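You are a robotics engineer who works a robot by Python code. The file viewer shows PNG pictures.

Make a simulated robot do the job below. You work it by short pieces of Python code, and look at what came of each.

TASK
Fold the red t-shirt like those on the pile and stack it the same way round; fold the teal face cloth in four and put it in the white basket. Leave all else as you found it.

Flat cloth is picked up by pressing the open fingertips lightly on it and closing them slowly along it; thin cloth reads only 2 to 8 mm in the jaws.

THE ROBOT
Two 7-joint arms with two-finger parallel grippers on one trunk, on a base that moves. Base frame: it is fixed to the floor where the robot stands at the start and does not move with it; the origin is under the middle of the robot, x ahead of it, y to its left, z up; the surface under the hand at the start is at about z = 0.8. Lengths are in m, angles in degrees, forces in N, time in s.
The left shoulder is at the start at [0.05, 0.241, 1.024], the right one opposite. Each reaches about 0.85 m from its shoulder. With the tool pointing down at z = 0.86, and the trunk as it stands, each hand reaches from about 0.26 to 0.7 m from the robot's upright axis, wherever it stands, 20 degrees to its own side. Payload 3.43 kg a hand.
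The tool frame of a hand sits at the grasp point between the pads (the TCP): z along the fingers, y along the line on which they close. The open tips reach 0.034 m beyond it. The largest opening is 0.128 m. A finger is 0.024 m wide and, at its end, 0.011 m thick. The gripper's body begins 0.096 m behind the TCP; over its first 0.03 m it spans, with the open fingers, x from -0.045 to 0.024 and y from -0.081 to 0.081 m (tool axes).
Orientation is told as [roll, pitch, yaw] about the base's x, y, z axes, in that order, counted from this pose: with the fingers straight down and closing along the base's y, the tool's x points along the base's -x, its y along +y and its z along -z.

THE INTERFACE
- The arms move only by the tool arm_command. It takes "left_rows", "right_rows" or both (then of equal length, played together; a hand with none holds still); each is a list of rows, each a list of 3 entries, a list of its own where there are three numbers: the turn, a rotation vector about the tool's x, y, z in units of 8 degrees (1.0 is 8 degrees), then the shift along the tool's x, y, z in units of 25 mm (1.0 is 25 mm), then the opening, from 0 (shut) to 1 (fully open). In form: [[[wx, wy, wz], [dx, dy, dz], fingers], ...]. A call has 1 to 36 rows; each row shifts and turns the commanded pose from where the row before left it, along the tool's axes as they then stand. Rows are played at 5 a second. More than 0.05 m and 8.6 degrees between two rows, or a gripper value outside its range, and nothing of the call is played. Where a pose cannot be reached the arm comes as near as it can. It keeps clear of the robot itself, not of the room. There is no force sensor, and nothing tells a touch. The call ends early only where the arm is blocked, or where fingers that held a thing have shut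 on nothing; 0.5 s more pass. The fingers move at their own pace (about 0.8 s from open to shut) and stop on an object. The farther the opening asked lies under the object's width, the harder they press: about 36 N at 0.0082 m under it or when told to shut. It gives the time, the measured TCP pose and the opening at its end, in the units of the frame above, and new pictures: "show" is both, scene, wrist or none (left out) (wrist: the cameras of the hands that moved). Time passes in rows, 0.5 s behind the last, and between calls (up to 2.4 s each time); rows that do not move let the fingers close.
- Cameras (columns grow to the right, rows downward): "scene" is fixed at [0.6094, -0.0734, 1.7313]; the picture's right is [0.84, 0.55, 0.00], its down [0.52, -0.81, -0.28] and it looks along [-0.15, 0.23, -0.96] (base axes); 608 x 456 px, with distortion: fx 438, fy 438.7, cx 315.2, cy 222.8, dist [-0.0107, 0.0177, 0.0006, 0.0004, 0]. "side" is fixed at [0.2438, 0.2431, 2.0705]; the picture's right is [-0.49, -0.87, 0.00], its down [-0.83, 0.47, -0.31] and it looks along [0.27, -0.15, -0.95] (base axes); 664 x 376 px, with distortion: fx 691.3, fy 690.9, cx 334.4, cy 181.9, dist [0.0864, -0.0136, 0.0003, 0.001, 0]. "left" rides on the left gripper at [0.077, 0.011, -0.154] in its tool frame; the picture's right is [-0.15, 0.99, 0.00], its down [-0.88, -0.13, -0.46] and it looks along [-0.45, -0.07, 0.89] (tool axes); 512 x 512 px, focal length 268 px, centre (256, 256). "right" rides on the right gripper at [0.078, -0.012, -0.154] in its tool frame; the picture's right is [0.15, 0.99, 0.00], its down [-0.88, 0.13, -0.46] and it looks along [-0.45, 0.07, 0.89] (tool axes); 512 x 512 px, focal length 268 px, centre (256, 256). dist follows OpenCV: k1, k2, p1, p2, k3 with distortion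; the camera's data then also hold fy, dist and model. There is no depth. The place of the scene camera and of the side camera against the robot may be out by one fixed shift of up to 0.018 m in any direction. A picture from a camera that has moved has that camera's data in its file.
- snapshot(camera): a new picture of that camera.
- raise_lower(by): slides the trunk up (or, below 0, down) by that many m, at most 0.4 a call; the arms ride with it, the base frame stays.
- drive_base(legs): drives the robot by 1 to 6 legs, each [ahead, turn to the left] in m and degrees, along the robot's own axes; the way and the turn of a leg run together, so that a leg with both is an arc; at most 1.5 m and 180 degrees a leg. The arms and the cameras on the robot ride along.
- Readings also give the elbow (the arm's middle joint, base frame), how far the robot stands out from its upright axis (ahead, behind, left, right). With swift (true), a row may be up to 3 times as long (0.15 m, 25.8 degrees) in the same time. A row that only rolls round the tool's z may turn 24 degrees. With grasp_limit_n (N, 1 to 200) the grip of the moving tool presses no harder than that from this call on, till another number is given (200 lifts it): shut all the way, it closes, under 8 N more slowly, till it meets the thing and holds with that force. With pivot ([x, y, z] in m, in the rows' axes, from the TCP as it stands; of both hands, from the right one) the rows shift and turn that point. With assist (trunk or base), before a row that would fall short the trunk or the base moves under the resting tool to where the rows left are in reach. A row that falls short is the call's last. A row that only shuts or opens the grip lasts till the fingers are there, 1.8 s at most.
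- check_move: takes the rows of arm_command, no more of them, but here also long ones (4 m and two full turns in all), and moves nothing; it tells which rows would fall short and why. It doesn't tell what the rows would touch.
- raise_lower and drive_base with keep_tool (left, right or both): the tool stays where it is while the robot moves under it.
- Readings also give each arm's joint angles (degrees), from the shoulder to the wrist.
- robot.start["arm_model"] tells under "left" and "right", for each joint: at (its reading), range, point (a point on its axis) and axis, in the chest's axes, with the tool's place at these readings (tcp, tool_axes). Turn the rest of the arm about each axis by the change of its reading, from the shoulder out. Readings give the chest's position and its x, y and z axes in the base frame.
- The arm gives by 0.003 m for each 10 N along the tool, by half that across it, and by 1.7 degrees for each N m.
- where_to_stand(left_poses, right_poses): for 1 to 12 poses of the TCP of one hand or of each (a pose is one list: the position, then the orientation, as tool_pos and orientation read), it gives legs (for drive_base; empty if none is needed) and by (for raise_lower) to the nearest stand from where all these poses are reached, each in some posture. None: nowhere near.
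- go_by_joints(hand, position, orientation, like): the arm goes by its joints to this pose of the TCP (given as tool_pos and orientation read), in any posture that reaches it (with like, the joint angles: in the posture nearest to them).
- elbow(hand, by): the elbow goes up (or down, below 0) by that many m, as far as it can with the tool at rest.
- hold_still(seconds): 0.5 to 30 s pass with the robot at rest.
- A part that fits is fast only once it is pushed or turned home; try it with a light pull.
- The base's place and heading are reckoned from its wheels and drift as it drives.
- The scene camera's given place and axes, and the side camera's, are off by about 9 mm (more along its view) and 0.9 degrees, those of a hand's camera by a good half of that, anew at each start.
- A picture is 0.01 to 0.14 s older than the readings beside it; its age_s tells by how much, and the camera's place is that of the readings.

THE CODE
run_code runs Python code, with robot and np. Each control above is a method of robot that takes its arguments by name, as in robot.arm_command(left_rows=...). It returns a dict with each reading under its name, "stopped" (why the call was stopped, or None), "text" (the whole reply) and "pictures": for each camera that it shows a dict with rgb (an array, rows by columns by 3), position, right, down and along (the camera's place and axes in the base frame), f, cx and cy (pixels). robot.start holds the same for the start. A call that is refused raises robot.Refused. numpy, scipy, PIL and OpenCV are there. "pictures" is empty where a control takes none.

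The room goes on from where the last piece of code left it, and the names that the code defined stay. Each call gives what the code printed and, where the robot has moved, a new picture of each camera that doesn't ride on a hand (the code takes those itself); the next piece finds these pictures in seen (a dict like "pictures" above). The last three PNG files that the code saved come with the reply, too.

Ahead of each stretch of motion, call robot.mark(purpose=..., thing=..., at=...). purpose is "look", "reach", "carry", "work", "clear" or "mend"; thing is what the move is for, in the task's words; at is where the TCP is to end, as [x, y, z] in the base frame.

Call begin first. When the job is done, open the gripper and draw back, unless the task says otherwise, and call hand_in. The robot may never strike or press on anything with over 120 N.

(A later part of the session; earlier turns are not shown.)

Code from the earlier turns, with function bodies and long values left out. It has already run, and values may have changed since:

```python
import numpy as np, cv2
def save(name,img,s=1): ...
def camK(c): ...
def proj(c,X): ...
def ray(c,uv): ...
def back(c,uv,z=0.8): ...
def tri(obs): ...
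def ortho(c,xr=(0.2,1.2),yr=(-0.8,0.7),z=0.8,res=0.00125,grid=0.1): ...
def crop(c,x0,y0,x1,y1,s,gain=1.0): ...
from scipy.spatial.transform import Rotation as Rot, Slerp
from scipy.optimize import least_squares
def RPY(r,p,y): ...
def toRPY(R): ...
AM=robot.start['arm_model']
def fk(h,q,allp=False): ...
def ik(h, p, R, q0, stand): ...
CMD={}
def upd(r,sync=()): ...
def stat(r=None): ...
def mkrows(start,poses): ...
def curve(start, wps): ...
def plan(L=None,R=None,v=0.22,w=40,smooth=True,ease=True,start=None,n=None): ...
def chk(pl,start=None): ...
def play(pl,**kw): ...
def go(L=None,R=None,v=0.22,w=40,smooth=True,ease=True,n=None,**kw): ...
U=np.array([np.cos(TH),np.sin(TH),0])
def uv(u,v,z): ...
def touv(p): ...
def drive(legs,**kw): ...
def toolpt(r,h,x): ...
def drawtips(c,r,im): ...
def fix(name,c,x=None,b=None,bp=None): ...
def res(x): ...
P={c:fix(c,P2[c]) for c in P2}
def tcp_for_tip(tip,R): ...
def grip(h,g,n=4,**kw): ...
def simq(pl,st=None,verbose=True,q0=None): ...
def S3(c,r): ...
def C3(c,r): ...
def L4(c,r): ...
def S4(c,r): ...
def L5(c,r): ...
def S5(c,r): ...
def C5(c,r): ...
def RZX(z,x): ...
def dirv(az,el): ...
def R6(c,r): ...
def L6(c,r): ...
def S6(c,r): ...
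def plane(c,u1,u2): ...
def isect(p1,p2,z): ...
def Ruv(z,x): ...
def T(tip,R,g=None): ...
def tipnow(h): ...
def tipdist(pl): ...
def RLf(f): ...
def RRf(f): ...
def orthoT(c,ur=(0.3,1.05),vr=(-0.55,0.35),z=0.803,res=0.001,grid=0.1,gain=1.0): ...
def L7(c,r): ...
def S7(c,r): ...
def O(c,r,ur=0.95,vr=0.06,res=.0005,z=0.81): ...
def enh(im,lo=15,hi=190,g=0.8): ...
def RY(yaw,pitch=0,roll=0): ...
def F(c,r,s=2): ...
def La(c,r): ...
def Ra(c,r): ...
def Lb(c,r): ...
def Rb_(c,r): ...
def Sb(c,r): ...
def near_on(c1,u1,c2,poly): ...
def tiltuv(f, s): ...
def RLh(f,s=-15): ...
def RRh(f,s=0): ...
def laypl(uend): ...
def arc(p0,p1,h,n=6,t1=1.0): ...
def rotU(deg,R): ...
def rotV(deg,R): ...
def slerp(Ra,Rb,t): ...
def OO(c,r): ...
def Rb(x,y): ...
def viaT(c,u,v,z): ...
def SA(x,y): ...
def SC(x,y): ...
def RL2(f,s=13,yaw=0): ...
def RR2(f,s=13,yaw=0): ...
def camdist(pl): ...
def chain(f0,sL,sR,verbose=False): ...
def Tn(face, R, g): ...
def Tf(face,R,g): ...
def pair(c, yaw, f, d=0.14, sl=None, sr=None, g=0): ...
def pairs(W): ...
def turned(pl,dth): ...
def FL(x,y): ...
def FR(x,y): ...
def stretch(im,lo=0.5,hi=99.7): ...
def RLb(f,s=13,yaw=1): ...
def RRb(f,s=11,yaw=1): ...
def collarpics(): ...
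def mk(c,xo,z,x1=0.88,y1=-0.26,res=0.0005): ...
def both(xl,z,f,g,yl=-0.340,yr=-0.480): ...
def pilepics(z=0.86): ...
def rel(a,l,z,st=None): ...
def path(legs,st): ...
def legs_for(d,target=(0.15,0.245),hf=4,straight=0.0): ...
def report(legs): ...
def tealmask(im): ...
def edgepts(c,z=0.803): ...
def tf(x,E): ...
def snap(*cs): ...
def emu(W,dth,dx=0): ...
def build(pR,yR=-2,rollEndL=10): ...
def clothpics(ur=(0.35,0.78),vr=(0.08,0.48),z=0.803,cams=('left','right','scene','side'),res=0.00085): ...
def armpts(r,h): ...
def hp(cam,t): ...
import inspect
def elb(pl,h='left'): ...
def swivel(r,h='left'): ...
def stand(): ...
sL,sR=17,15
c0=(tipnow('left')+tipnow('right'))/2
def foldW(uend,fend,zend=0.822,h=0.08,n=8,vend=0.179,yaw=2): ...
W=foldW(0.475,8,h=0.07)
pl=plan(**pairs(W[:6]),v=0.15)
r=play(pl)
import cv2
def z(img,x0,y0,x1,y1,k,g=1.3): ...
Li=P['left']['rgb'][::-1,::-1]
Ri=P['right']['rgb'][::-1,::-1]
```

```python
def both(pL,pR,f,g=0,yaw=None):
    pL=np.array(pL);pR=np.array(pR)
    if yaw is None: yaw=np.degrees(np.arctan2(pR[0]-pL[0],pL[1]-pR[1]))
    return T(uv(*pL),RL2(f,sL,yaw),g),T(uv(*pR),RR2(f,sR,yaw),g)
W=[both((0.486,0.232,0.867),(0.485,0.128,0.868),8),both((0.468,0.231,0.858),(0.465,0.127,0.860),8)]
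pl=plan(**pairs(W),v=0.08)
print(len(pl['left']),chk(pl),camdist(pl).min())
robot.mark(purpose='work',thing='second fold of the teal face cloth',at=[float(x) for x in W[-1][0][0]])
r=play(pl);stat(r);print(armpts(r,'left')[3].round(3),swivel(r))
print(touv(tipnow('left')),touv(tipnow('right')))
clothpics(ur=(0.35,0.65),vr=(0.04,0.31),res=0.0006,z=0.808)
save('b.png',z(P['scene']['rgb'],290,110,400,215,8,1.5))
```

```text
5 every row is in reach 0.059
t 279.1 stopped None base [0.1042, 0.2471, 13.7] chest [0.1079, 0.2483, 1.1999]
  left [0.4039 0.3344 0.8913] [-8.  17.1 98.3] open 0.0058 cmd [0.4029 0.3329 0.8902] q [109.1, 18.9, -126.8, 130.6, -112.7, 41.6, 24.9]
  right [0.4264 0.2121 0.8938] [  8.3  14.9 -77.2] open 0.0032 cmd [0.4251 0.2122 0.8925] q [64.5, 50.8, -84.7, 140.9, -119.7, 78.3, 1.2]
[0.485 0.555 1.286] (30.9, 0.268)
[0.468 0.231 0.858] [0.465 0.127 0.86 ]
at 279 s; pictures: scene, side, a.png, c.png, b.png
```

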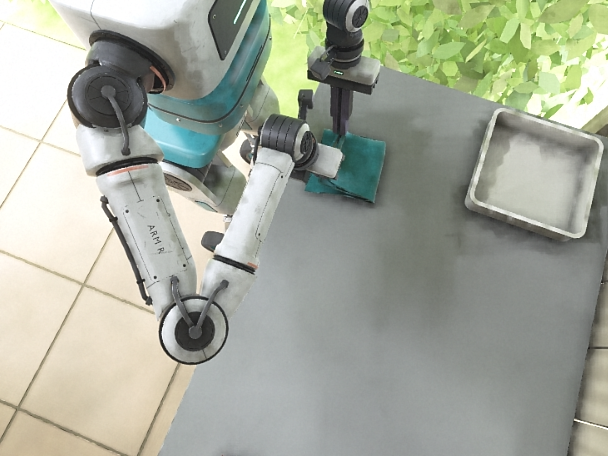

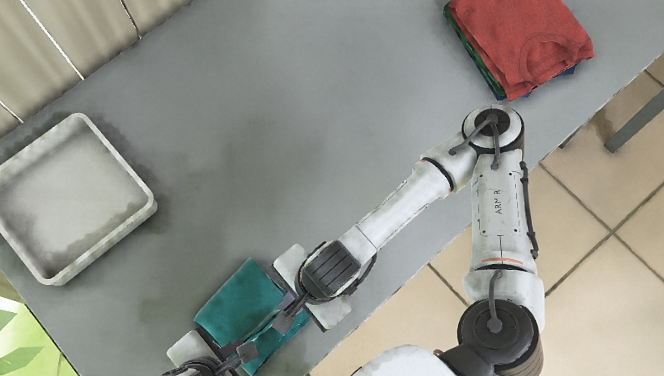

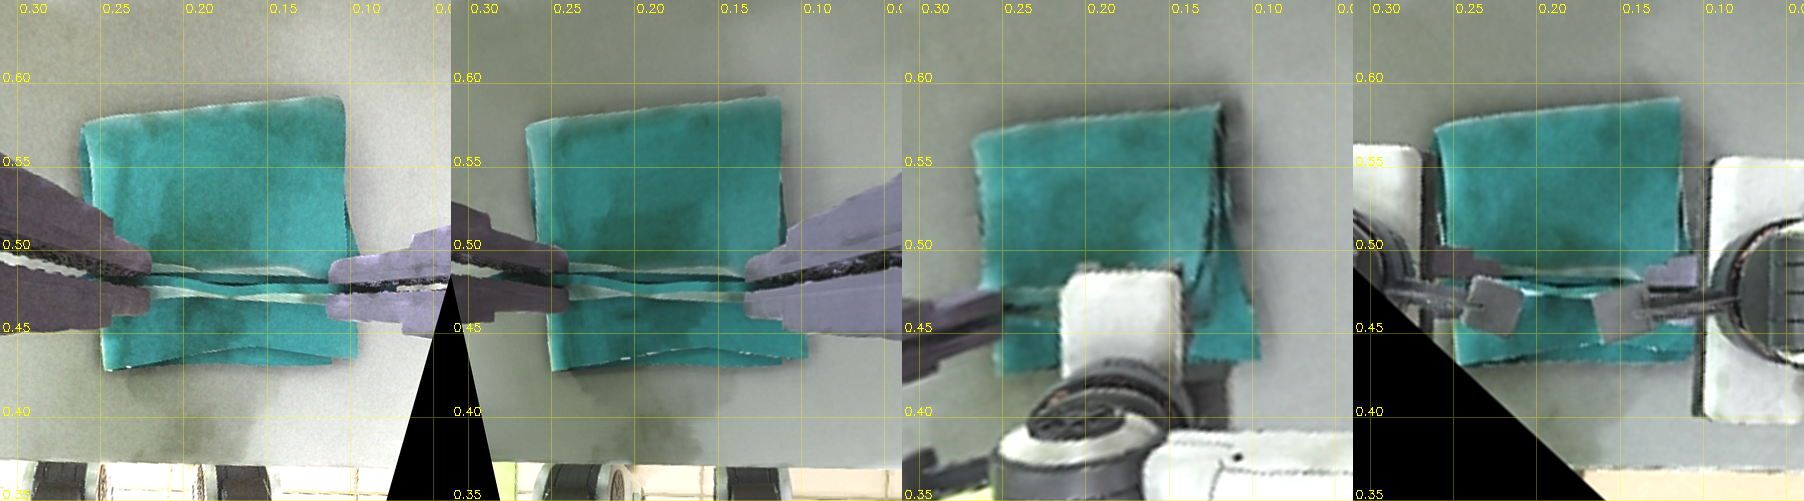

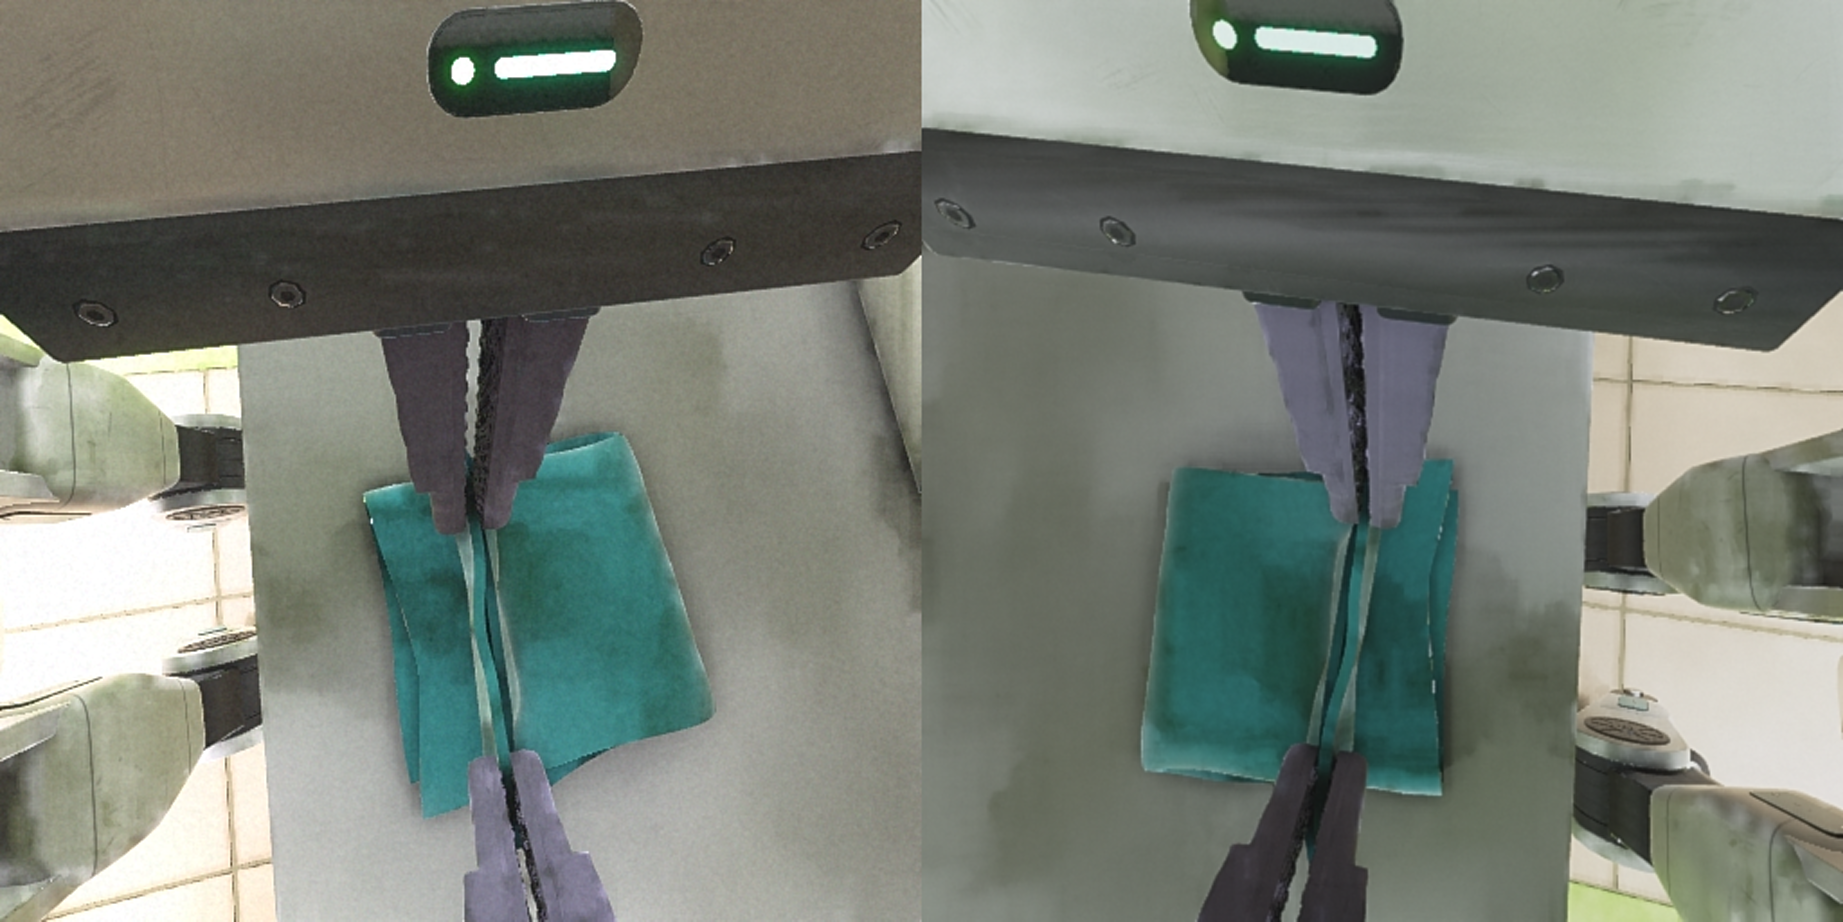

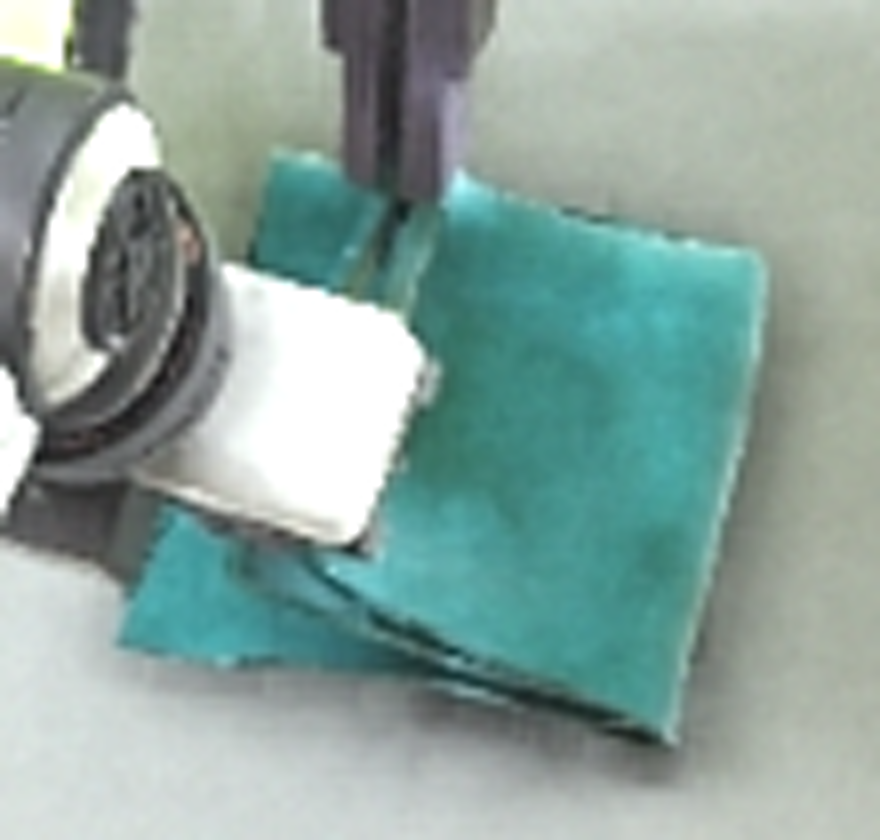

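```python
W=[both((0.459,0.231,0.836),(0.454,0.127,0.836),4)]
p1=plan(**pairs(W),v=0.06,n=3)
L=list(p1['left']);R=list(p1['right'])
for t in (0.2,0.55,0.85,1.0):
    L.append(Tf(uv(0.461-0.003*t,0.231,0.836-0.002*t),RL2(4-t,sL,-2.7*(1-t)),0.045+(0.36-0.045)*t))
    R.append(Tf(uv(0.455-0.0*t,0.127,0.836-0.002*t),RR2(4-t,sR,-2.7*(1-t)),0.025+(0.34-0.025)*t))
pl={'left':L,'right':R}
print(len(L),chk(pl),camdist(pl).min(),elb(pl,'right')[1][:,3])
robot.mark(purpose='work',thing='lay down the second fold of the teal face cloth',at=[float(x) for x in L[-1][0]])
if 'every row' in chk(pl):
    r=play(pl);stat(r);print(armpts(r,'left')[3].round(3),swivel(r))
    print(touv(tipnow('left')),touv(tipnow('right')))
    clothpics(ur=(0.35,0.65),vr=(0.04,0.31),res=0.0006,z=0.808)
    save('b.png',z(P['scene']['rgb'],290,110,400,215,8,1.5))
```

```text
7 every row is in reach 0.059 [141. 139. 138. 139. 140. 140. 141.]
t 280.8 stopped None base [0.1042, 0.2471, 13.7] chest [0.1079, 0.2486, 1.1995]
  left [0.3737 0.328  0.8663] [ -3.   17.1 101.1] open 0.0461 cmd [0.3732 0.3264 0.8653] q [104.6, 17.5, -127.9, 131.1, -114.9, 41.5, 29.2]
  right [0.3984 0.206  0.867 ] [  2.9  14.8 -77.2] open 0.0435 cmd [0.3972 0.206  0.8657] q [60.7, 51.0, -87.1, 140.3, -120.0, 76.4, 0.1]
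[0.493 0.549 1.263] (29.1, 0.269)
[0.43499158 0.231      0.83279418] [0.43326982 0.127      0.83286117]
at 281 s; pictures: scene, side, a.png, c.png, b.png
```

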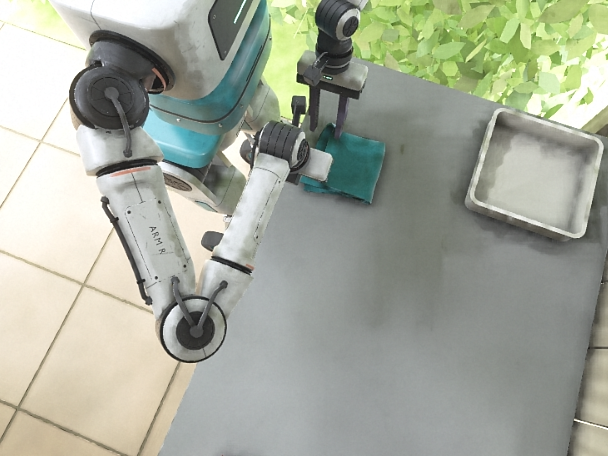

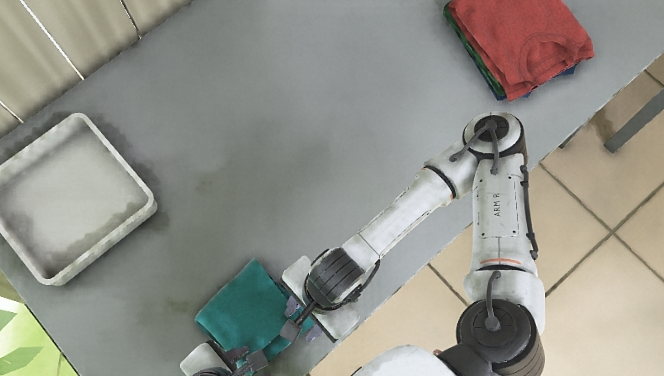

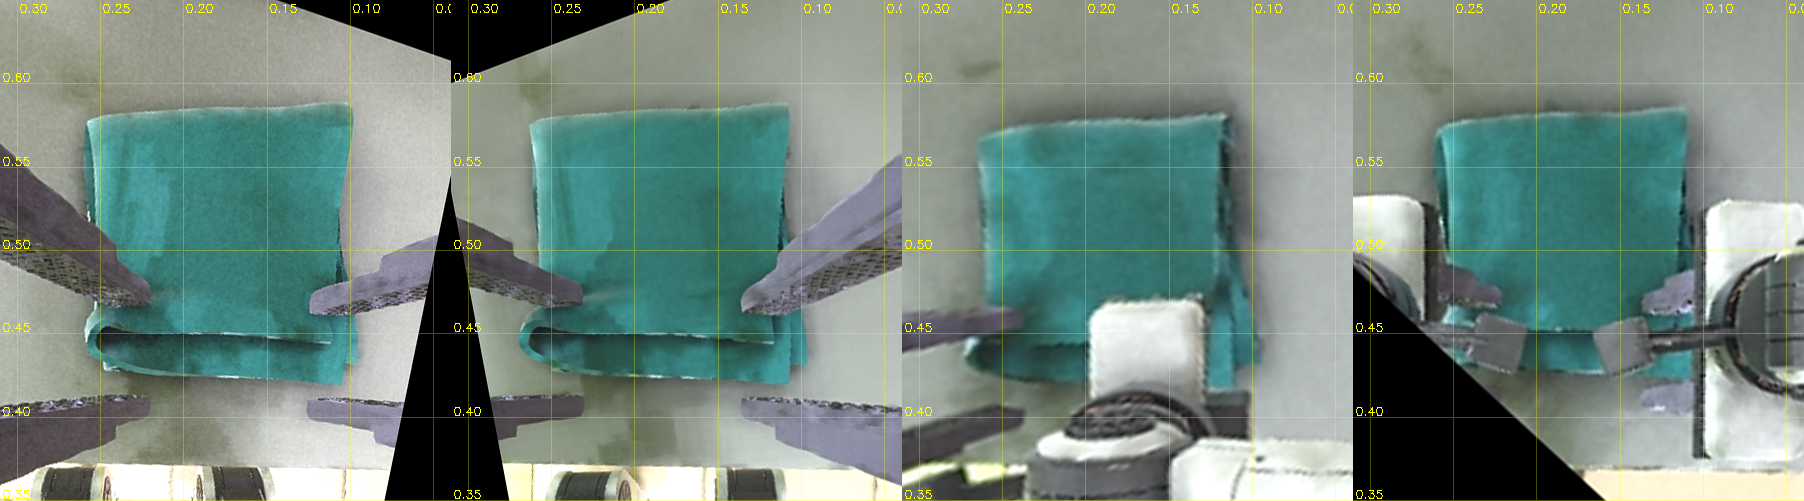

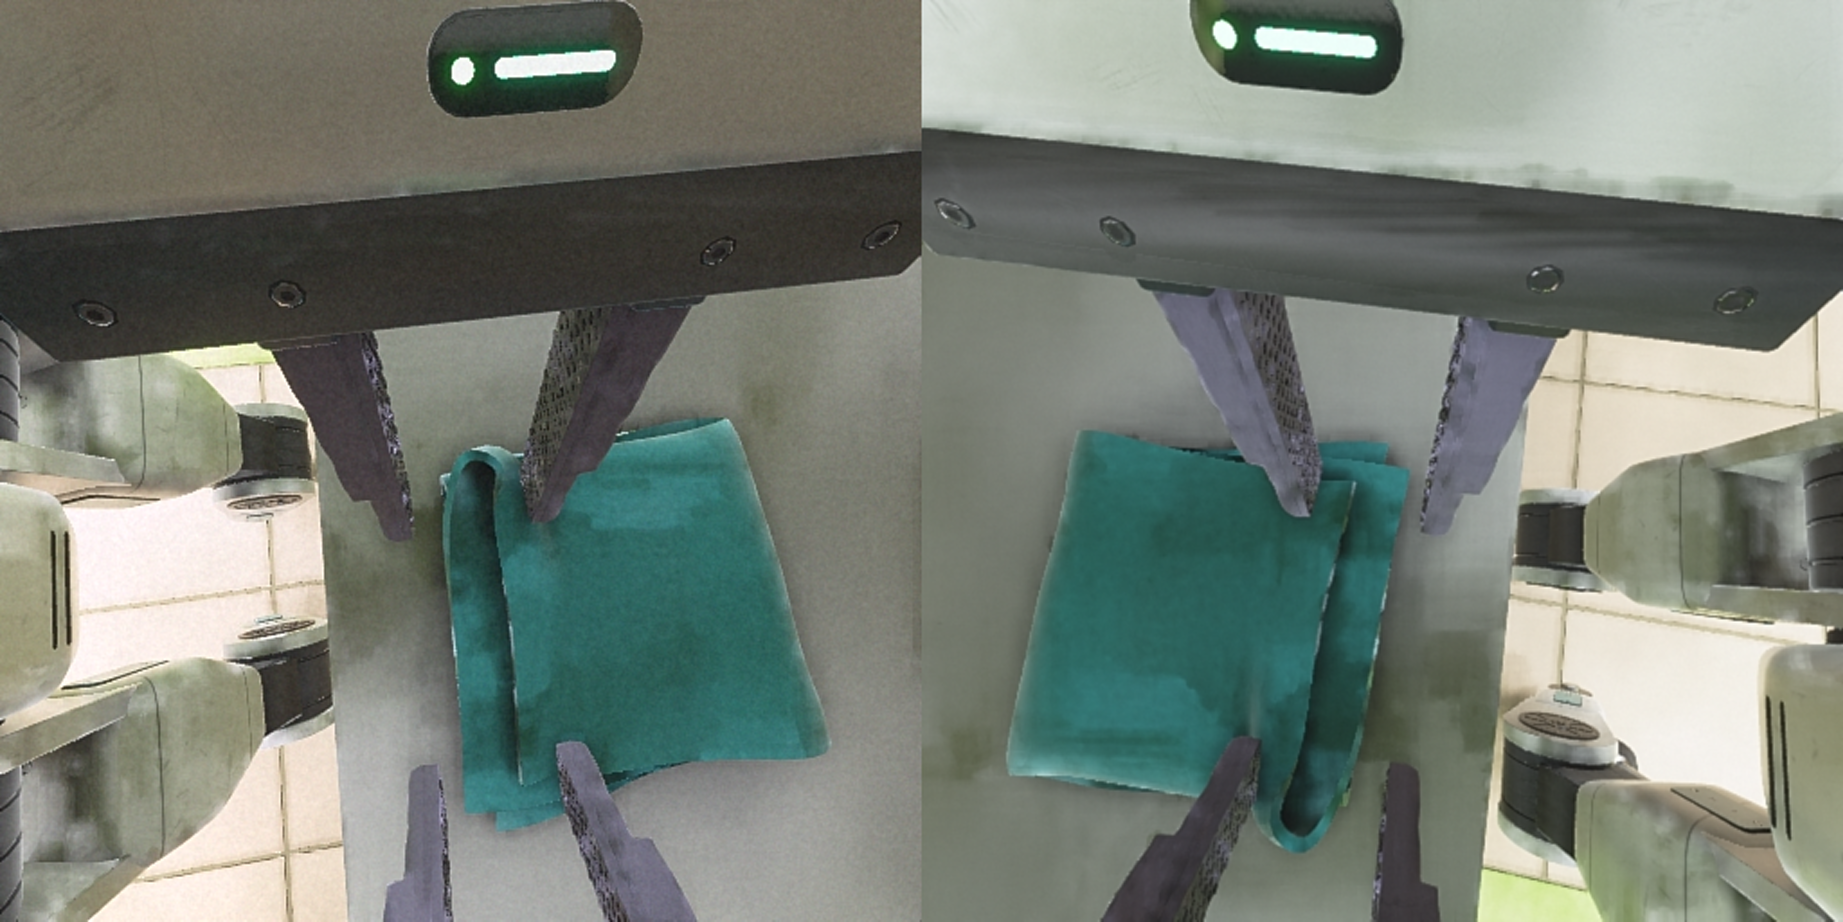

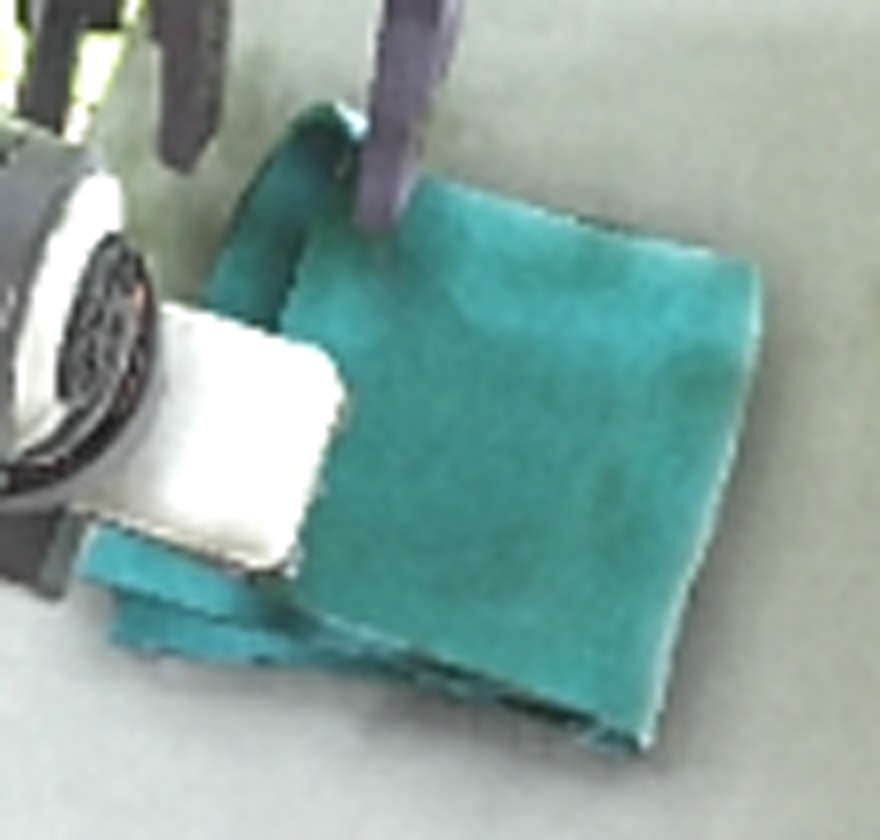

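```python
nL=uv(0.412,0.233,0.804);nR=uv(0.413,0.131,0.804)
WL=[Tn(uv(0.411,0.2325,0.819),RL2(7,sL),0.46),Tn(nL,RL2(8.5,sL),0.47)]
WR=[Tn(uv(0.412,0.130,0.819),RR2(7,sR),0.47),Tn(nR,RR2(8.5,sR),0.485)]
pl=plan(L=WL,R=WR,v=0.05,n=4)
print(chk(pl),camdist(pl).min(),elb(pl,'right')[1][:,3])
robot.mark(purpose='reach',thing='open edge of the folded teal face cloth',at=[float(x) for x in WL[-1][0]])
if 'every row' in chk(pl):
    r=play(pl);stat(r);print(armpts(r,'left')[3].round(3),swivel(r))
    for h in ('left','right'): print(h,(np.array(r[h+'_tool_pos'])-CMD[h][0]).round(4))
    clothpics(ur=(0.35,0.65),vr=(0.04,0.31),res=0.0006,z=0.808)
    save('b.png',z(P['scene']['rgb'],290,110,400,215,8,1.5))
```

```text
every row is in reach 0.057 [141. 141. 140. 140.]
t 282.1 stopped None base [0.1042, 0.2471, 13.7] chest [0.1076, 0.2483, 1.1994]
  left [0.3774 0.3307 0.8426] [-8.8 16.9 99.3] open 0.0602 cmd [0.3763 0.3291 0.8406] q [99.2, 16.6, -129.7, 131.7, -130.1, 46.6, 37.6]
  right [0.405  0.211  0.8432] [  8.8  14.9 -75.7] open 0.0614 cmd [0.4035 0.2115 0.8411] q [57.9, 50.2, -91.9, 140.0, -132.6, 74.1, 2.3]
[0.499 0.544 1.235] (26.8, 0.27)
left [0.0011 0.0016 0.002 ]
right [ 0.0015 -0.0005  0.0021]
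at 282 s; pictures: scene, side, a.png, c.png, b.png
```

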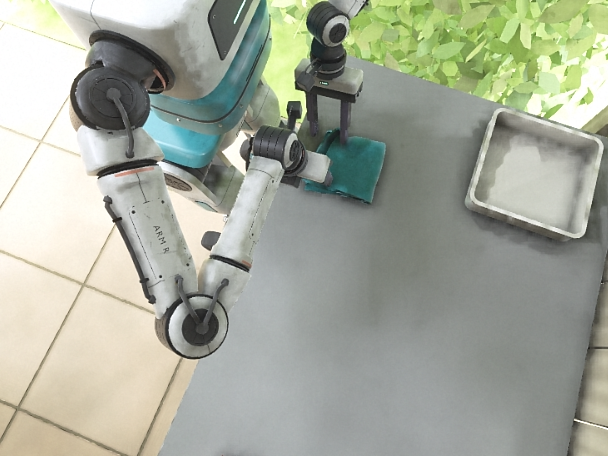

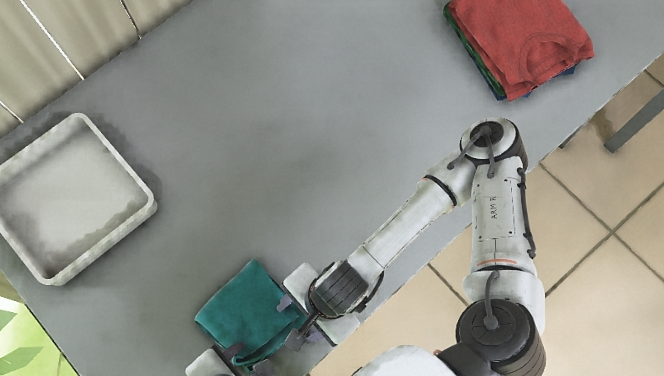

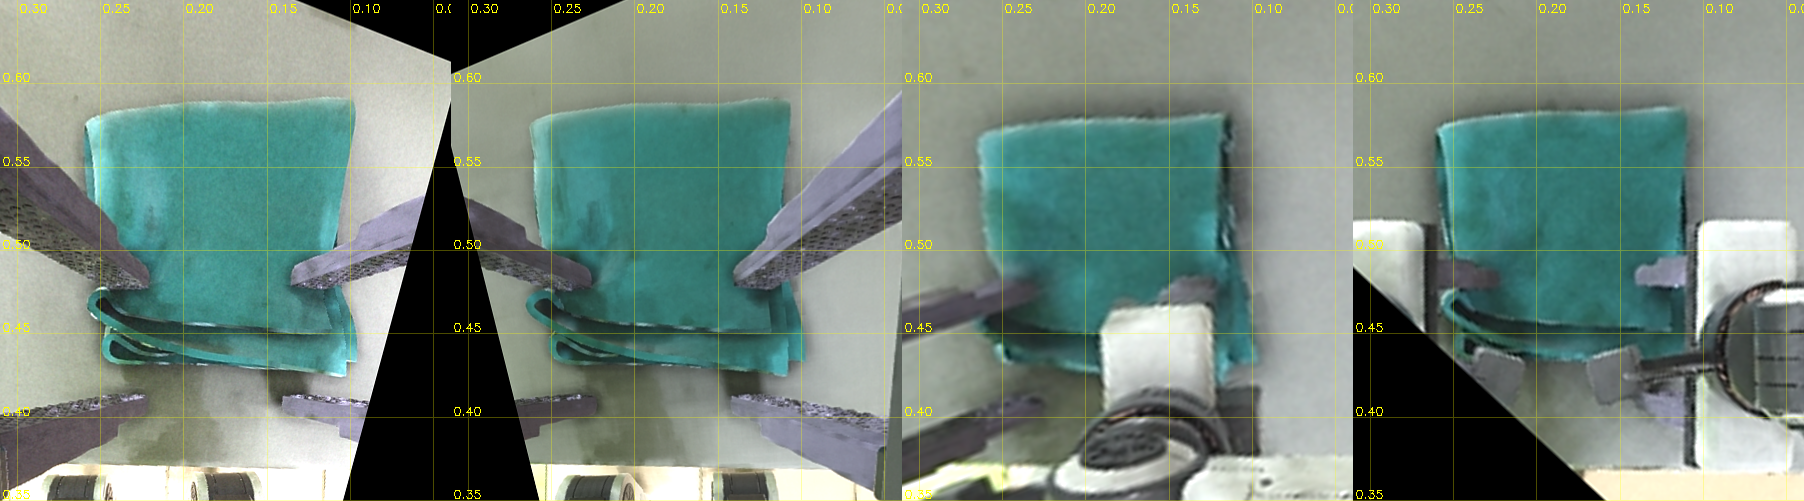

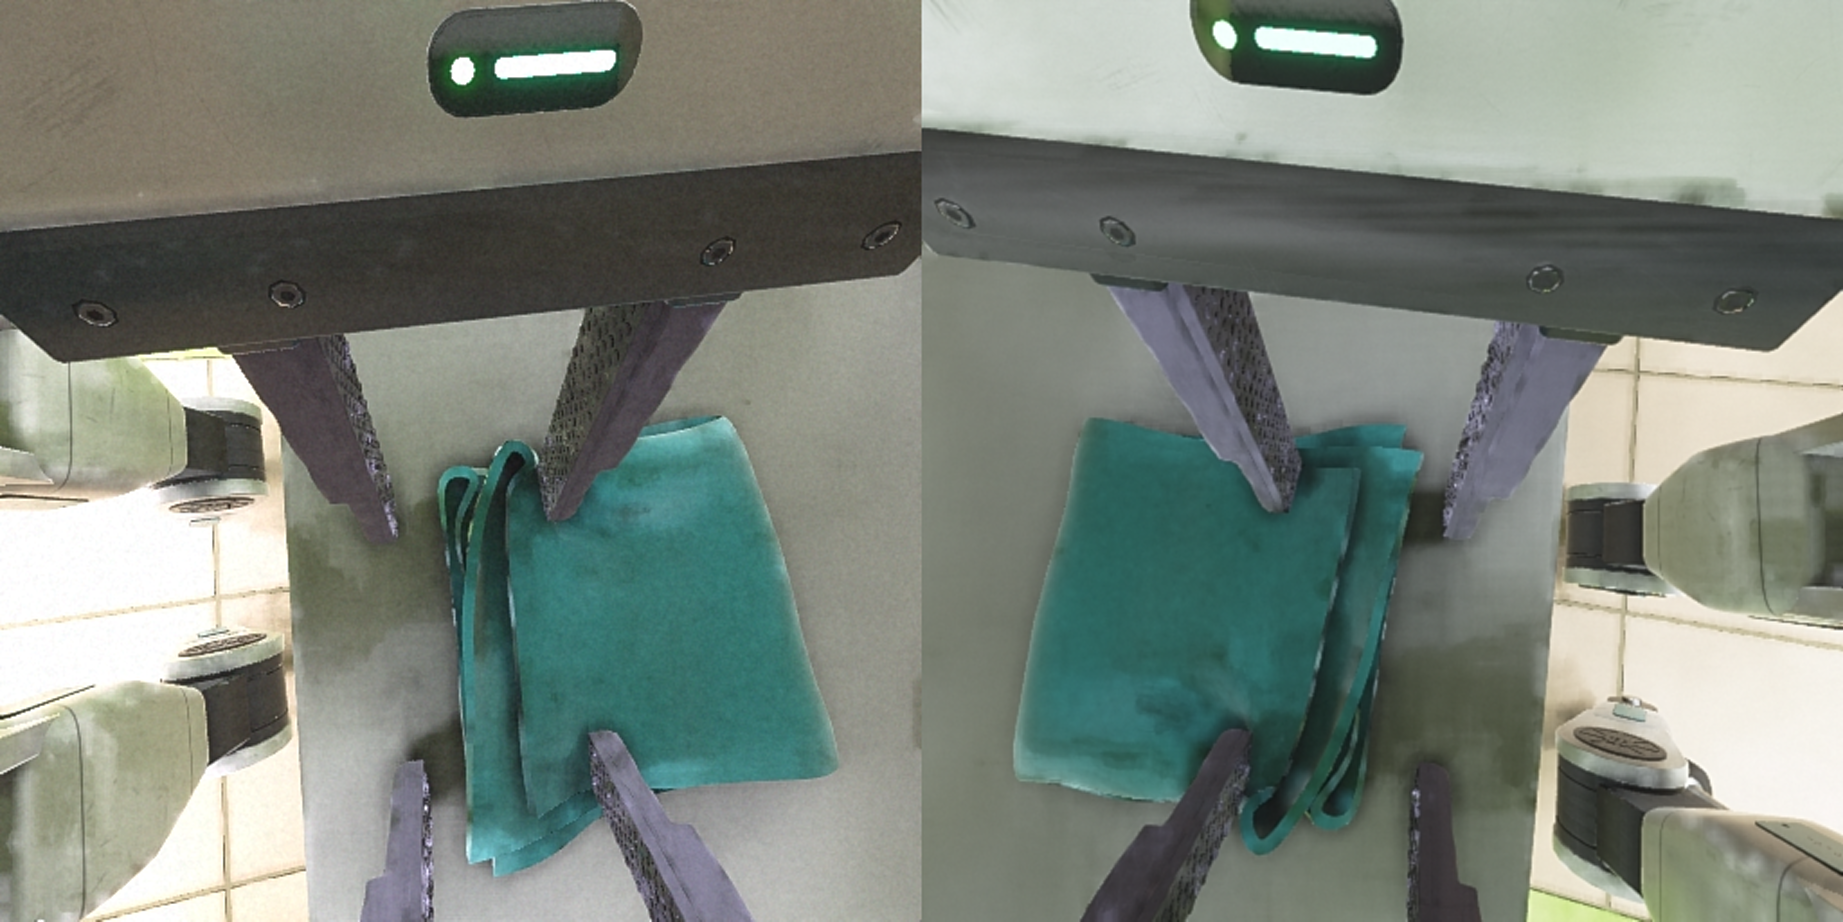

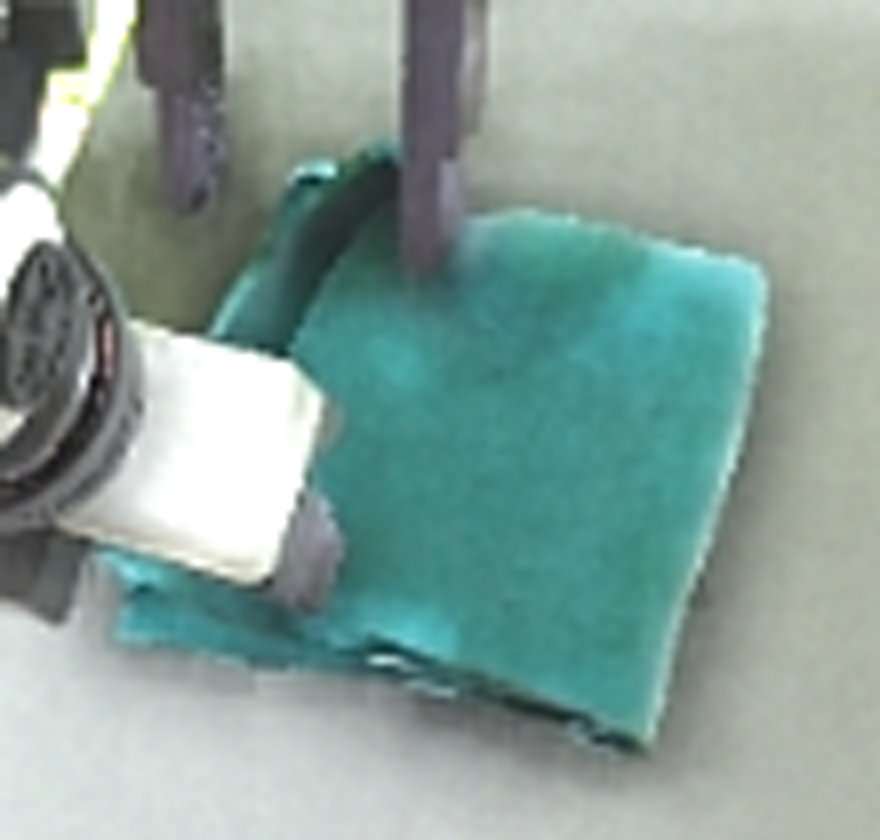

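```python
def farface(h):
    p,R,g=CMD[h];y=R[:,1]*np.sign(R[:,1]@U);return touv(p+R[:,2]*0.034+y*g*0.064)
f0={h:farface(h) for h in ('left','right')};print(f0)
ops=[0.052,0.044,0.036,0.028,0.019,0.009,0.0,0.0];fs=[9.6,11.2,13.2,15,15,15,15,15]
pl={'left':[],'right':[]}
for k,(o,f) in enumerate(zip(ops,fs)):
    for h,Rf,s in (('left',RL2,sL),('right',RR2,sR)):
        oe=max(o,0.012);zf=max(0.8035+oe*np.sin(np.radians(f)),0.811)
        p,R,_=Tf(uv(f0[h][0]+0.002*min(k+1,5),f0[h][1],zf),Rf(f,s),oe/0.128)
        pl[h].append((p,R,o/0.128))
print(chk(pl),camdist(pl).min(),elb(pl,'right')[1][:,3])
robot.mark(purpose='reach',thing='pinch the open edge of the folded teal face cloth',at=[float(x) for x in pl['left'][-1][0]])
if 'every row' in chk(pl):
    r=play(pl);stat(r);print(armpts(r,'left')[3].round(3),swivel(r))
    for h in ('left','right'): print(h,(np.array(r[h+'_tool_pos'])-CMD[h][0]).round(4))
    clothpics(ur=(0.35,0.65),vr=(0.04,0.31),res=0.0006,z=0.808)
    save('b.png',z(P['scene']['rgb'],290,110,400,215,8,1.5))
```

```text
{'left': array([0.47149919, 0.233     , 0.81289221]), 'right': array([0.4743981 , 0.131     , 0.81317601])}
every row is in reach 0.057 [139. 140. 140. 140. 139. 138. 138. 138.]
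t 285.0 stopped None base [0.1042, 0.2471, 13.7] chest [0.1074, 0.2483, 1.2001]
  left [0.4074 0.3363 0.8442] [-15.8  16.6  97.4] open 0.0102 cmd [0.406  0.3355 0.8409] q [97.2, 17.7, -128.7, 130.5, -136.6, 51.1, 37.8]
  right [0.4344 0.2185 0.844 ] [ 15.7  14.7 -73.8] open 0.0122 cmd [0.434  0.218  0.8412] q [57.5, 49.9, -92.0, 138.6, -139.6, 73.3, 1.6]
[0.498 0.55  1.225] (24.9, 0.268)
left [0.0014 0.0008 0.0033]
right [0.0004 0.0005 0.0028]
at 285 s; pictures: scene, side, a.png, c.png, b.png
```

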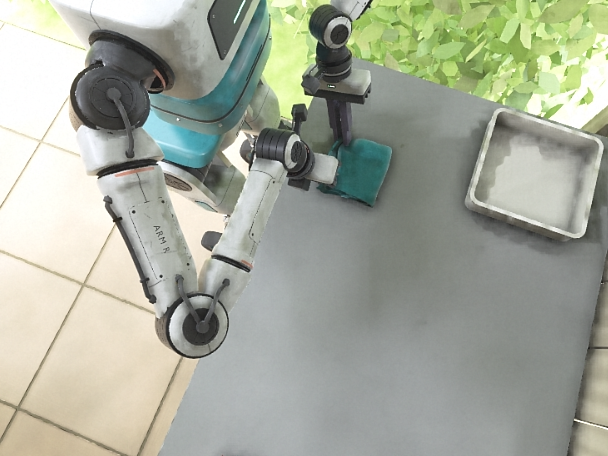

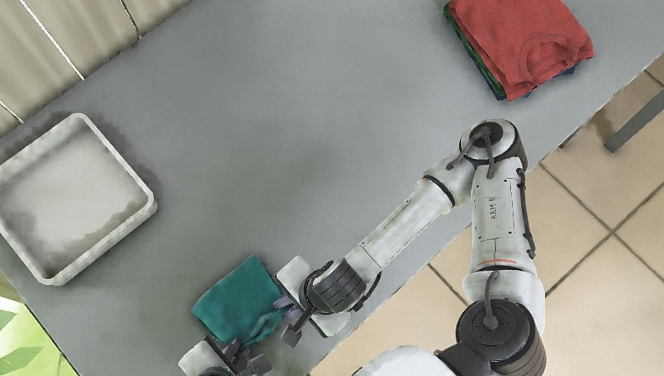

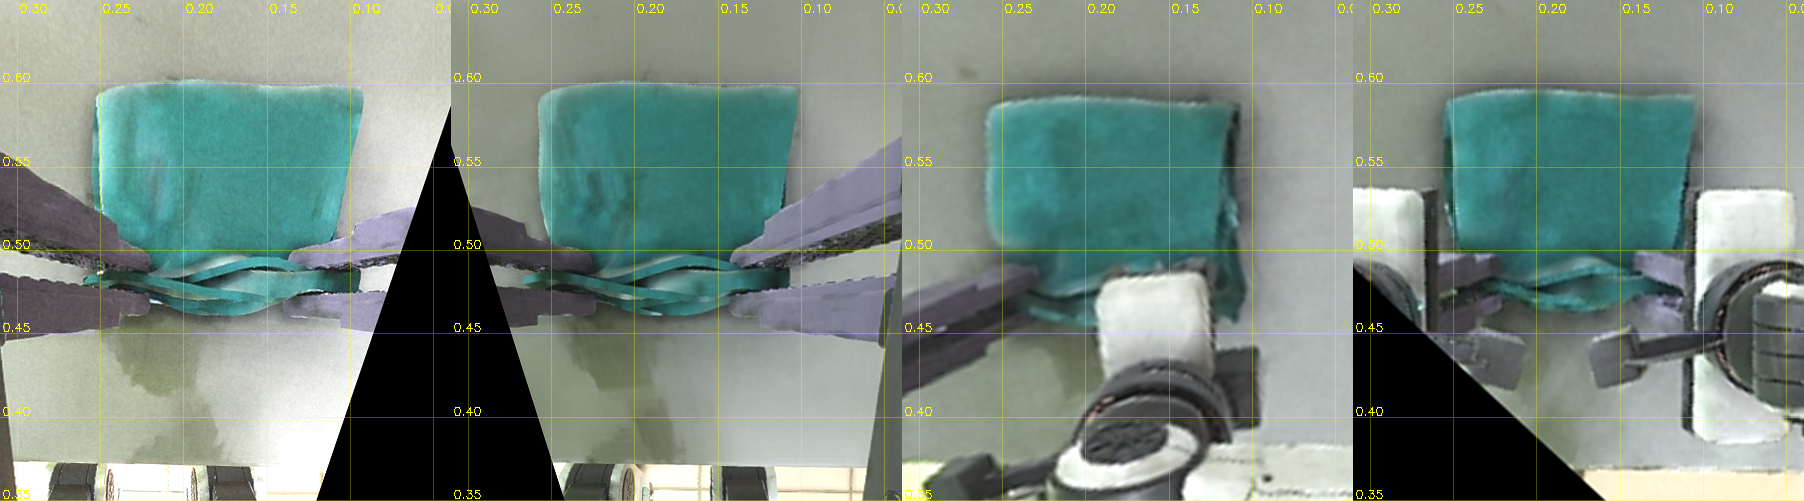

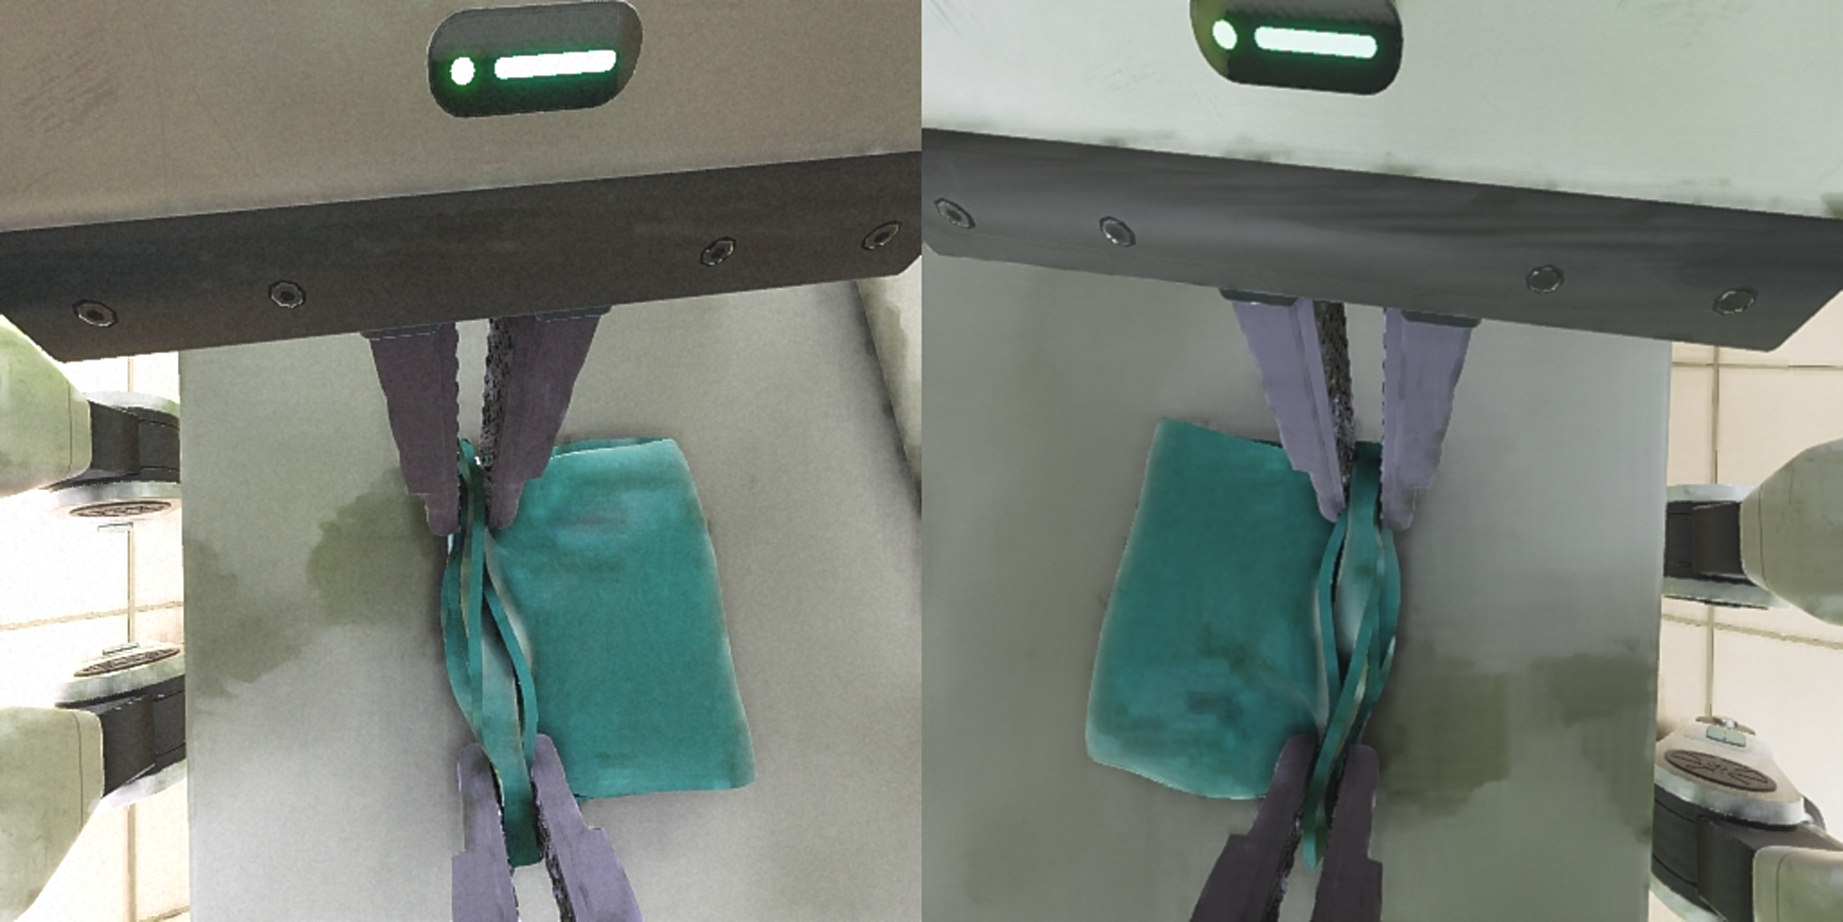

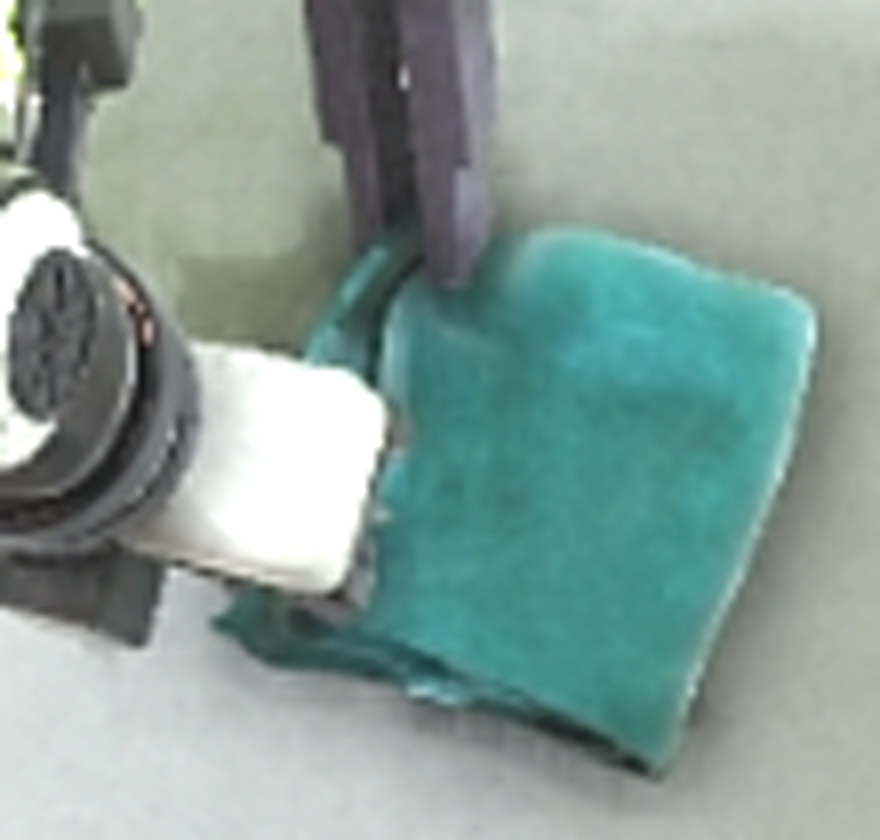

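```python
save('a.png',np.hstack([orthoT(P[c],(0.72,1.06),(0.12,0.46),z=zz,res=0.0007,grid=0.05,gain=1.1) for zz in (0.803,0.857) for c in ('scene','side')]))
print(touv(tipnow('left')),touv(tipnow('right')))
print(touv(P['scene']['position']),touv(P['side']['position']))
def ik_sw(h,p,R,sw,q0,st=None):
    # IK with a given swivel (deg, up positive); returns q, error, elbow uvz
    st=st or stand();Rz=Rot.from_euler('z',st[2],degrees=True).as_matrix();c=np.array([st[0],st[1],st[3]])
    pc=Rz.T@(np.array(p)-c);Rc=Rz.T@R;rg=np.array(AM[h]['range'])+[2,-2];q0=np.clip(q0,rg[:,0]+.1,rg[:,1]-.1)
    def S_(pts):
        s,e,w=pts[1],pts[3],pts[5];ax=(w-s)/np.linalg.norm(w-s);o=(e-s)-((e-s)@ax)*ax
        up=np.array([0,0,1.])-ax[2]*ax;up/=np.linalg.norm(up);out=np.cross(up,ax)*(1 if h=='left' else -1)
        return np.degrees(np.arctan2(o@up,o@out))
    def f(q):
        a,b,pts=fk(h,q,True);return np.r_[(a-pc)*1000,Rot.from_matrix(b@Rc.T).as_rotvec()*200,(S_(pts)-sw)*0.1]
    s=least_squares(f,q0,bounds=(rg[:,0],rg[:,1]),max_nfev=80);pts=fk(h,s.x,True)[2]
    return s.x,np.linalg.norm(s.fun[:3]),touv(c+Rz@pts[3]),touv(c+Rz@pts[5])
for (u,zz,f) in [(0.80,1.01,30),(0.90,1.0,35),(0.90,1.0,42),(0.925,0.925,40),(0.925,0.925,46),(0.895,0.895,35),(0.87,0.86,30),(0.853,0.828,22),(0.853,0.828,27),(0.83,0.84,18)]:
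    w=pair(uv(u,0.29,zz),12.1,f,d=0.102)
    o=[]
    for sw in (15,45):
        q,e,el,wr=ik_sw('left',w[0][0],w[0][1],sw,np.array([90,5,-110,50,-60,60,-60.]));o.append((round(e),el.round(3).tolist()))
    q2,e2,el2,wr2=ik_sw('right',w[1][0],w[1][1],0,np.array([75,5,-85,45,-90,60,-50.]))
    print((u,zz,f),o,'qL',q.round(),'wrist',wr.round(2),'R',round(e2),q2.round())
```

```text
[0.47570364 0.233      0.80944709] [0.47860255 0.131      0.80944709]
[ 0.58029827 -0.21160795  1.71651614] [0.29440941 0.1671513  2.05314441]
(0.8, 1.01, 30) [(0, [0.455, 0.627, 1.267]), (0, [0.445, 0.578, 1.353])] qL [ 125.   23. -139.   86.  -59.   30.  -51.] wrist [0.67 0.42 1.23] R 0 [  93.   18.  -88.   79. -107.   66.  -27.]
(0.9, 1.0, 35) [(0, [0.491, 0.566, 1.239]), (0, [0.487, 0.533, 1.298])] qL [ 111.   14. -136.   58.  -46.   32.  -71.] wrist [0.75 0.42 1.21] R 0 [  91.    7.  -90.   50. -104.   56.  -45.]
(0.9, 1.0, 42) [(0, [0.482, 0.588, 1.236]), (0, [0.48, 0.549, 1.304])] qL [ 113.   17. -137.   68.  -63.   21.  -56.] wrist [0.73 0.42 1.19] R 0 [  89.   11.  -90.   61. -116.   52.  -35.]
(0.925, 0.925, 40) [(0, [0.498, 0.552, 1.19]), (0, [0.502, 0.522, 1.242])] qL [ 101.   12. -137.   52.  -50.   21.  -72.] wrist [0.76 0.42 1.12] R 0 [  83.    4.  -92.   44. -111.   44.  -45.]
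(0.925, 0.925, 46) [(0, [0.492, 0.57, 1.185]), (0, [0.499, 0.534, 1.245])] qL [ 101.   14. -138.   60.  -75.   12.  -50.] wrist [0.74 0.42 1.1 ] R 0 [  81.    8.  -93.   53. -125.   41.  -34.]
(0.895, 0.895, 35) [(0, [0.494, 0.563, 1.185]), (0, [0.501, 0.529, 1.241])] qL [ 100.   13. -137.   57.  -52.   23.  -69.] wrist [0.75 0.42 1.11] R 0 [  82.    6.  -93.   49. -110.   47.  -42.]
(0.87, 0.86, 30) [(0, [0.493, 0.564, 1.173]), (0, [0.502, 0.53, 1.229])] qL [  98.   13. -138.   57.  -50.   25.  -70.] wrist [0.74 0.42 1.08] R 0 [  79.    7.  -94.   50. -108.   48.  -43.]
(0.853, 0.828, 22) [(0, [0.498, 0.543, 1.159]), (0, [0.507, 0.514, 1.206])] qL [  94.   11. -137.   48.  -40.   34.  -78.] wrist [0.76 0.42 1.07] R 0 [ 78.   2. -94.  39. -97.  52. -52.]
(0.853, 0.828, 27) [(0, [0.492, 0.563, 1.16]), (0, [0.503, 0.529, 1.215])] qL [  96.   13. -138.   57.  -49.   25.  -70.] wrist [0.74 0.42 1.06] R 0 [  77.    6.  -94.   49. -106.   48.  -43.]
(0.83, 0.84, 18) [(0, [0.496, 0.555, 1.172]), (0, [0.504, 0.523, 1.224])] qL [  97.   12. -137.   53.  -40.   37.  -75.] wrist [0.75 0.42 1.09] R 0 [ 80.   5. -93.  45. -95.  56. -49.]
at 285 s; pictures: a.png
```

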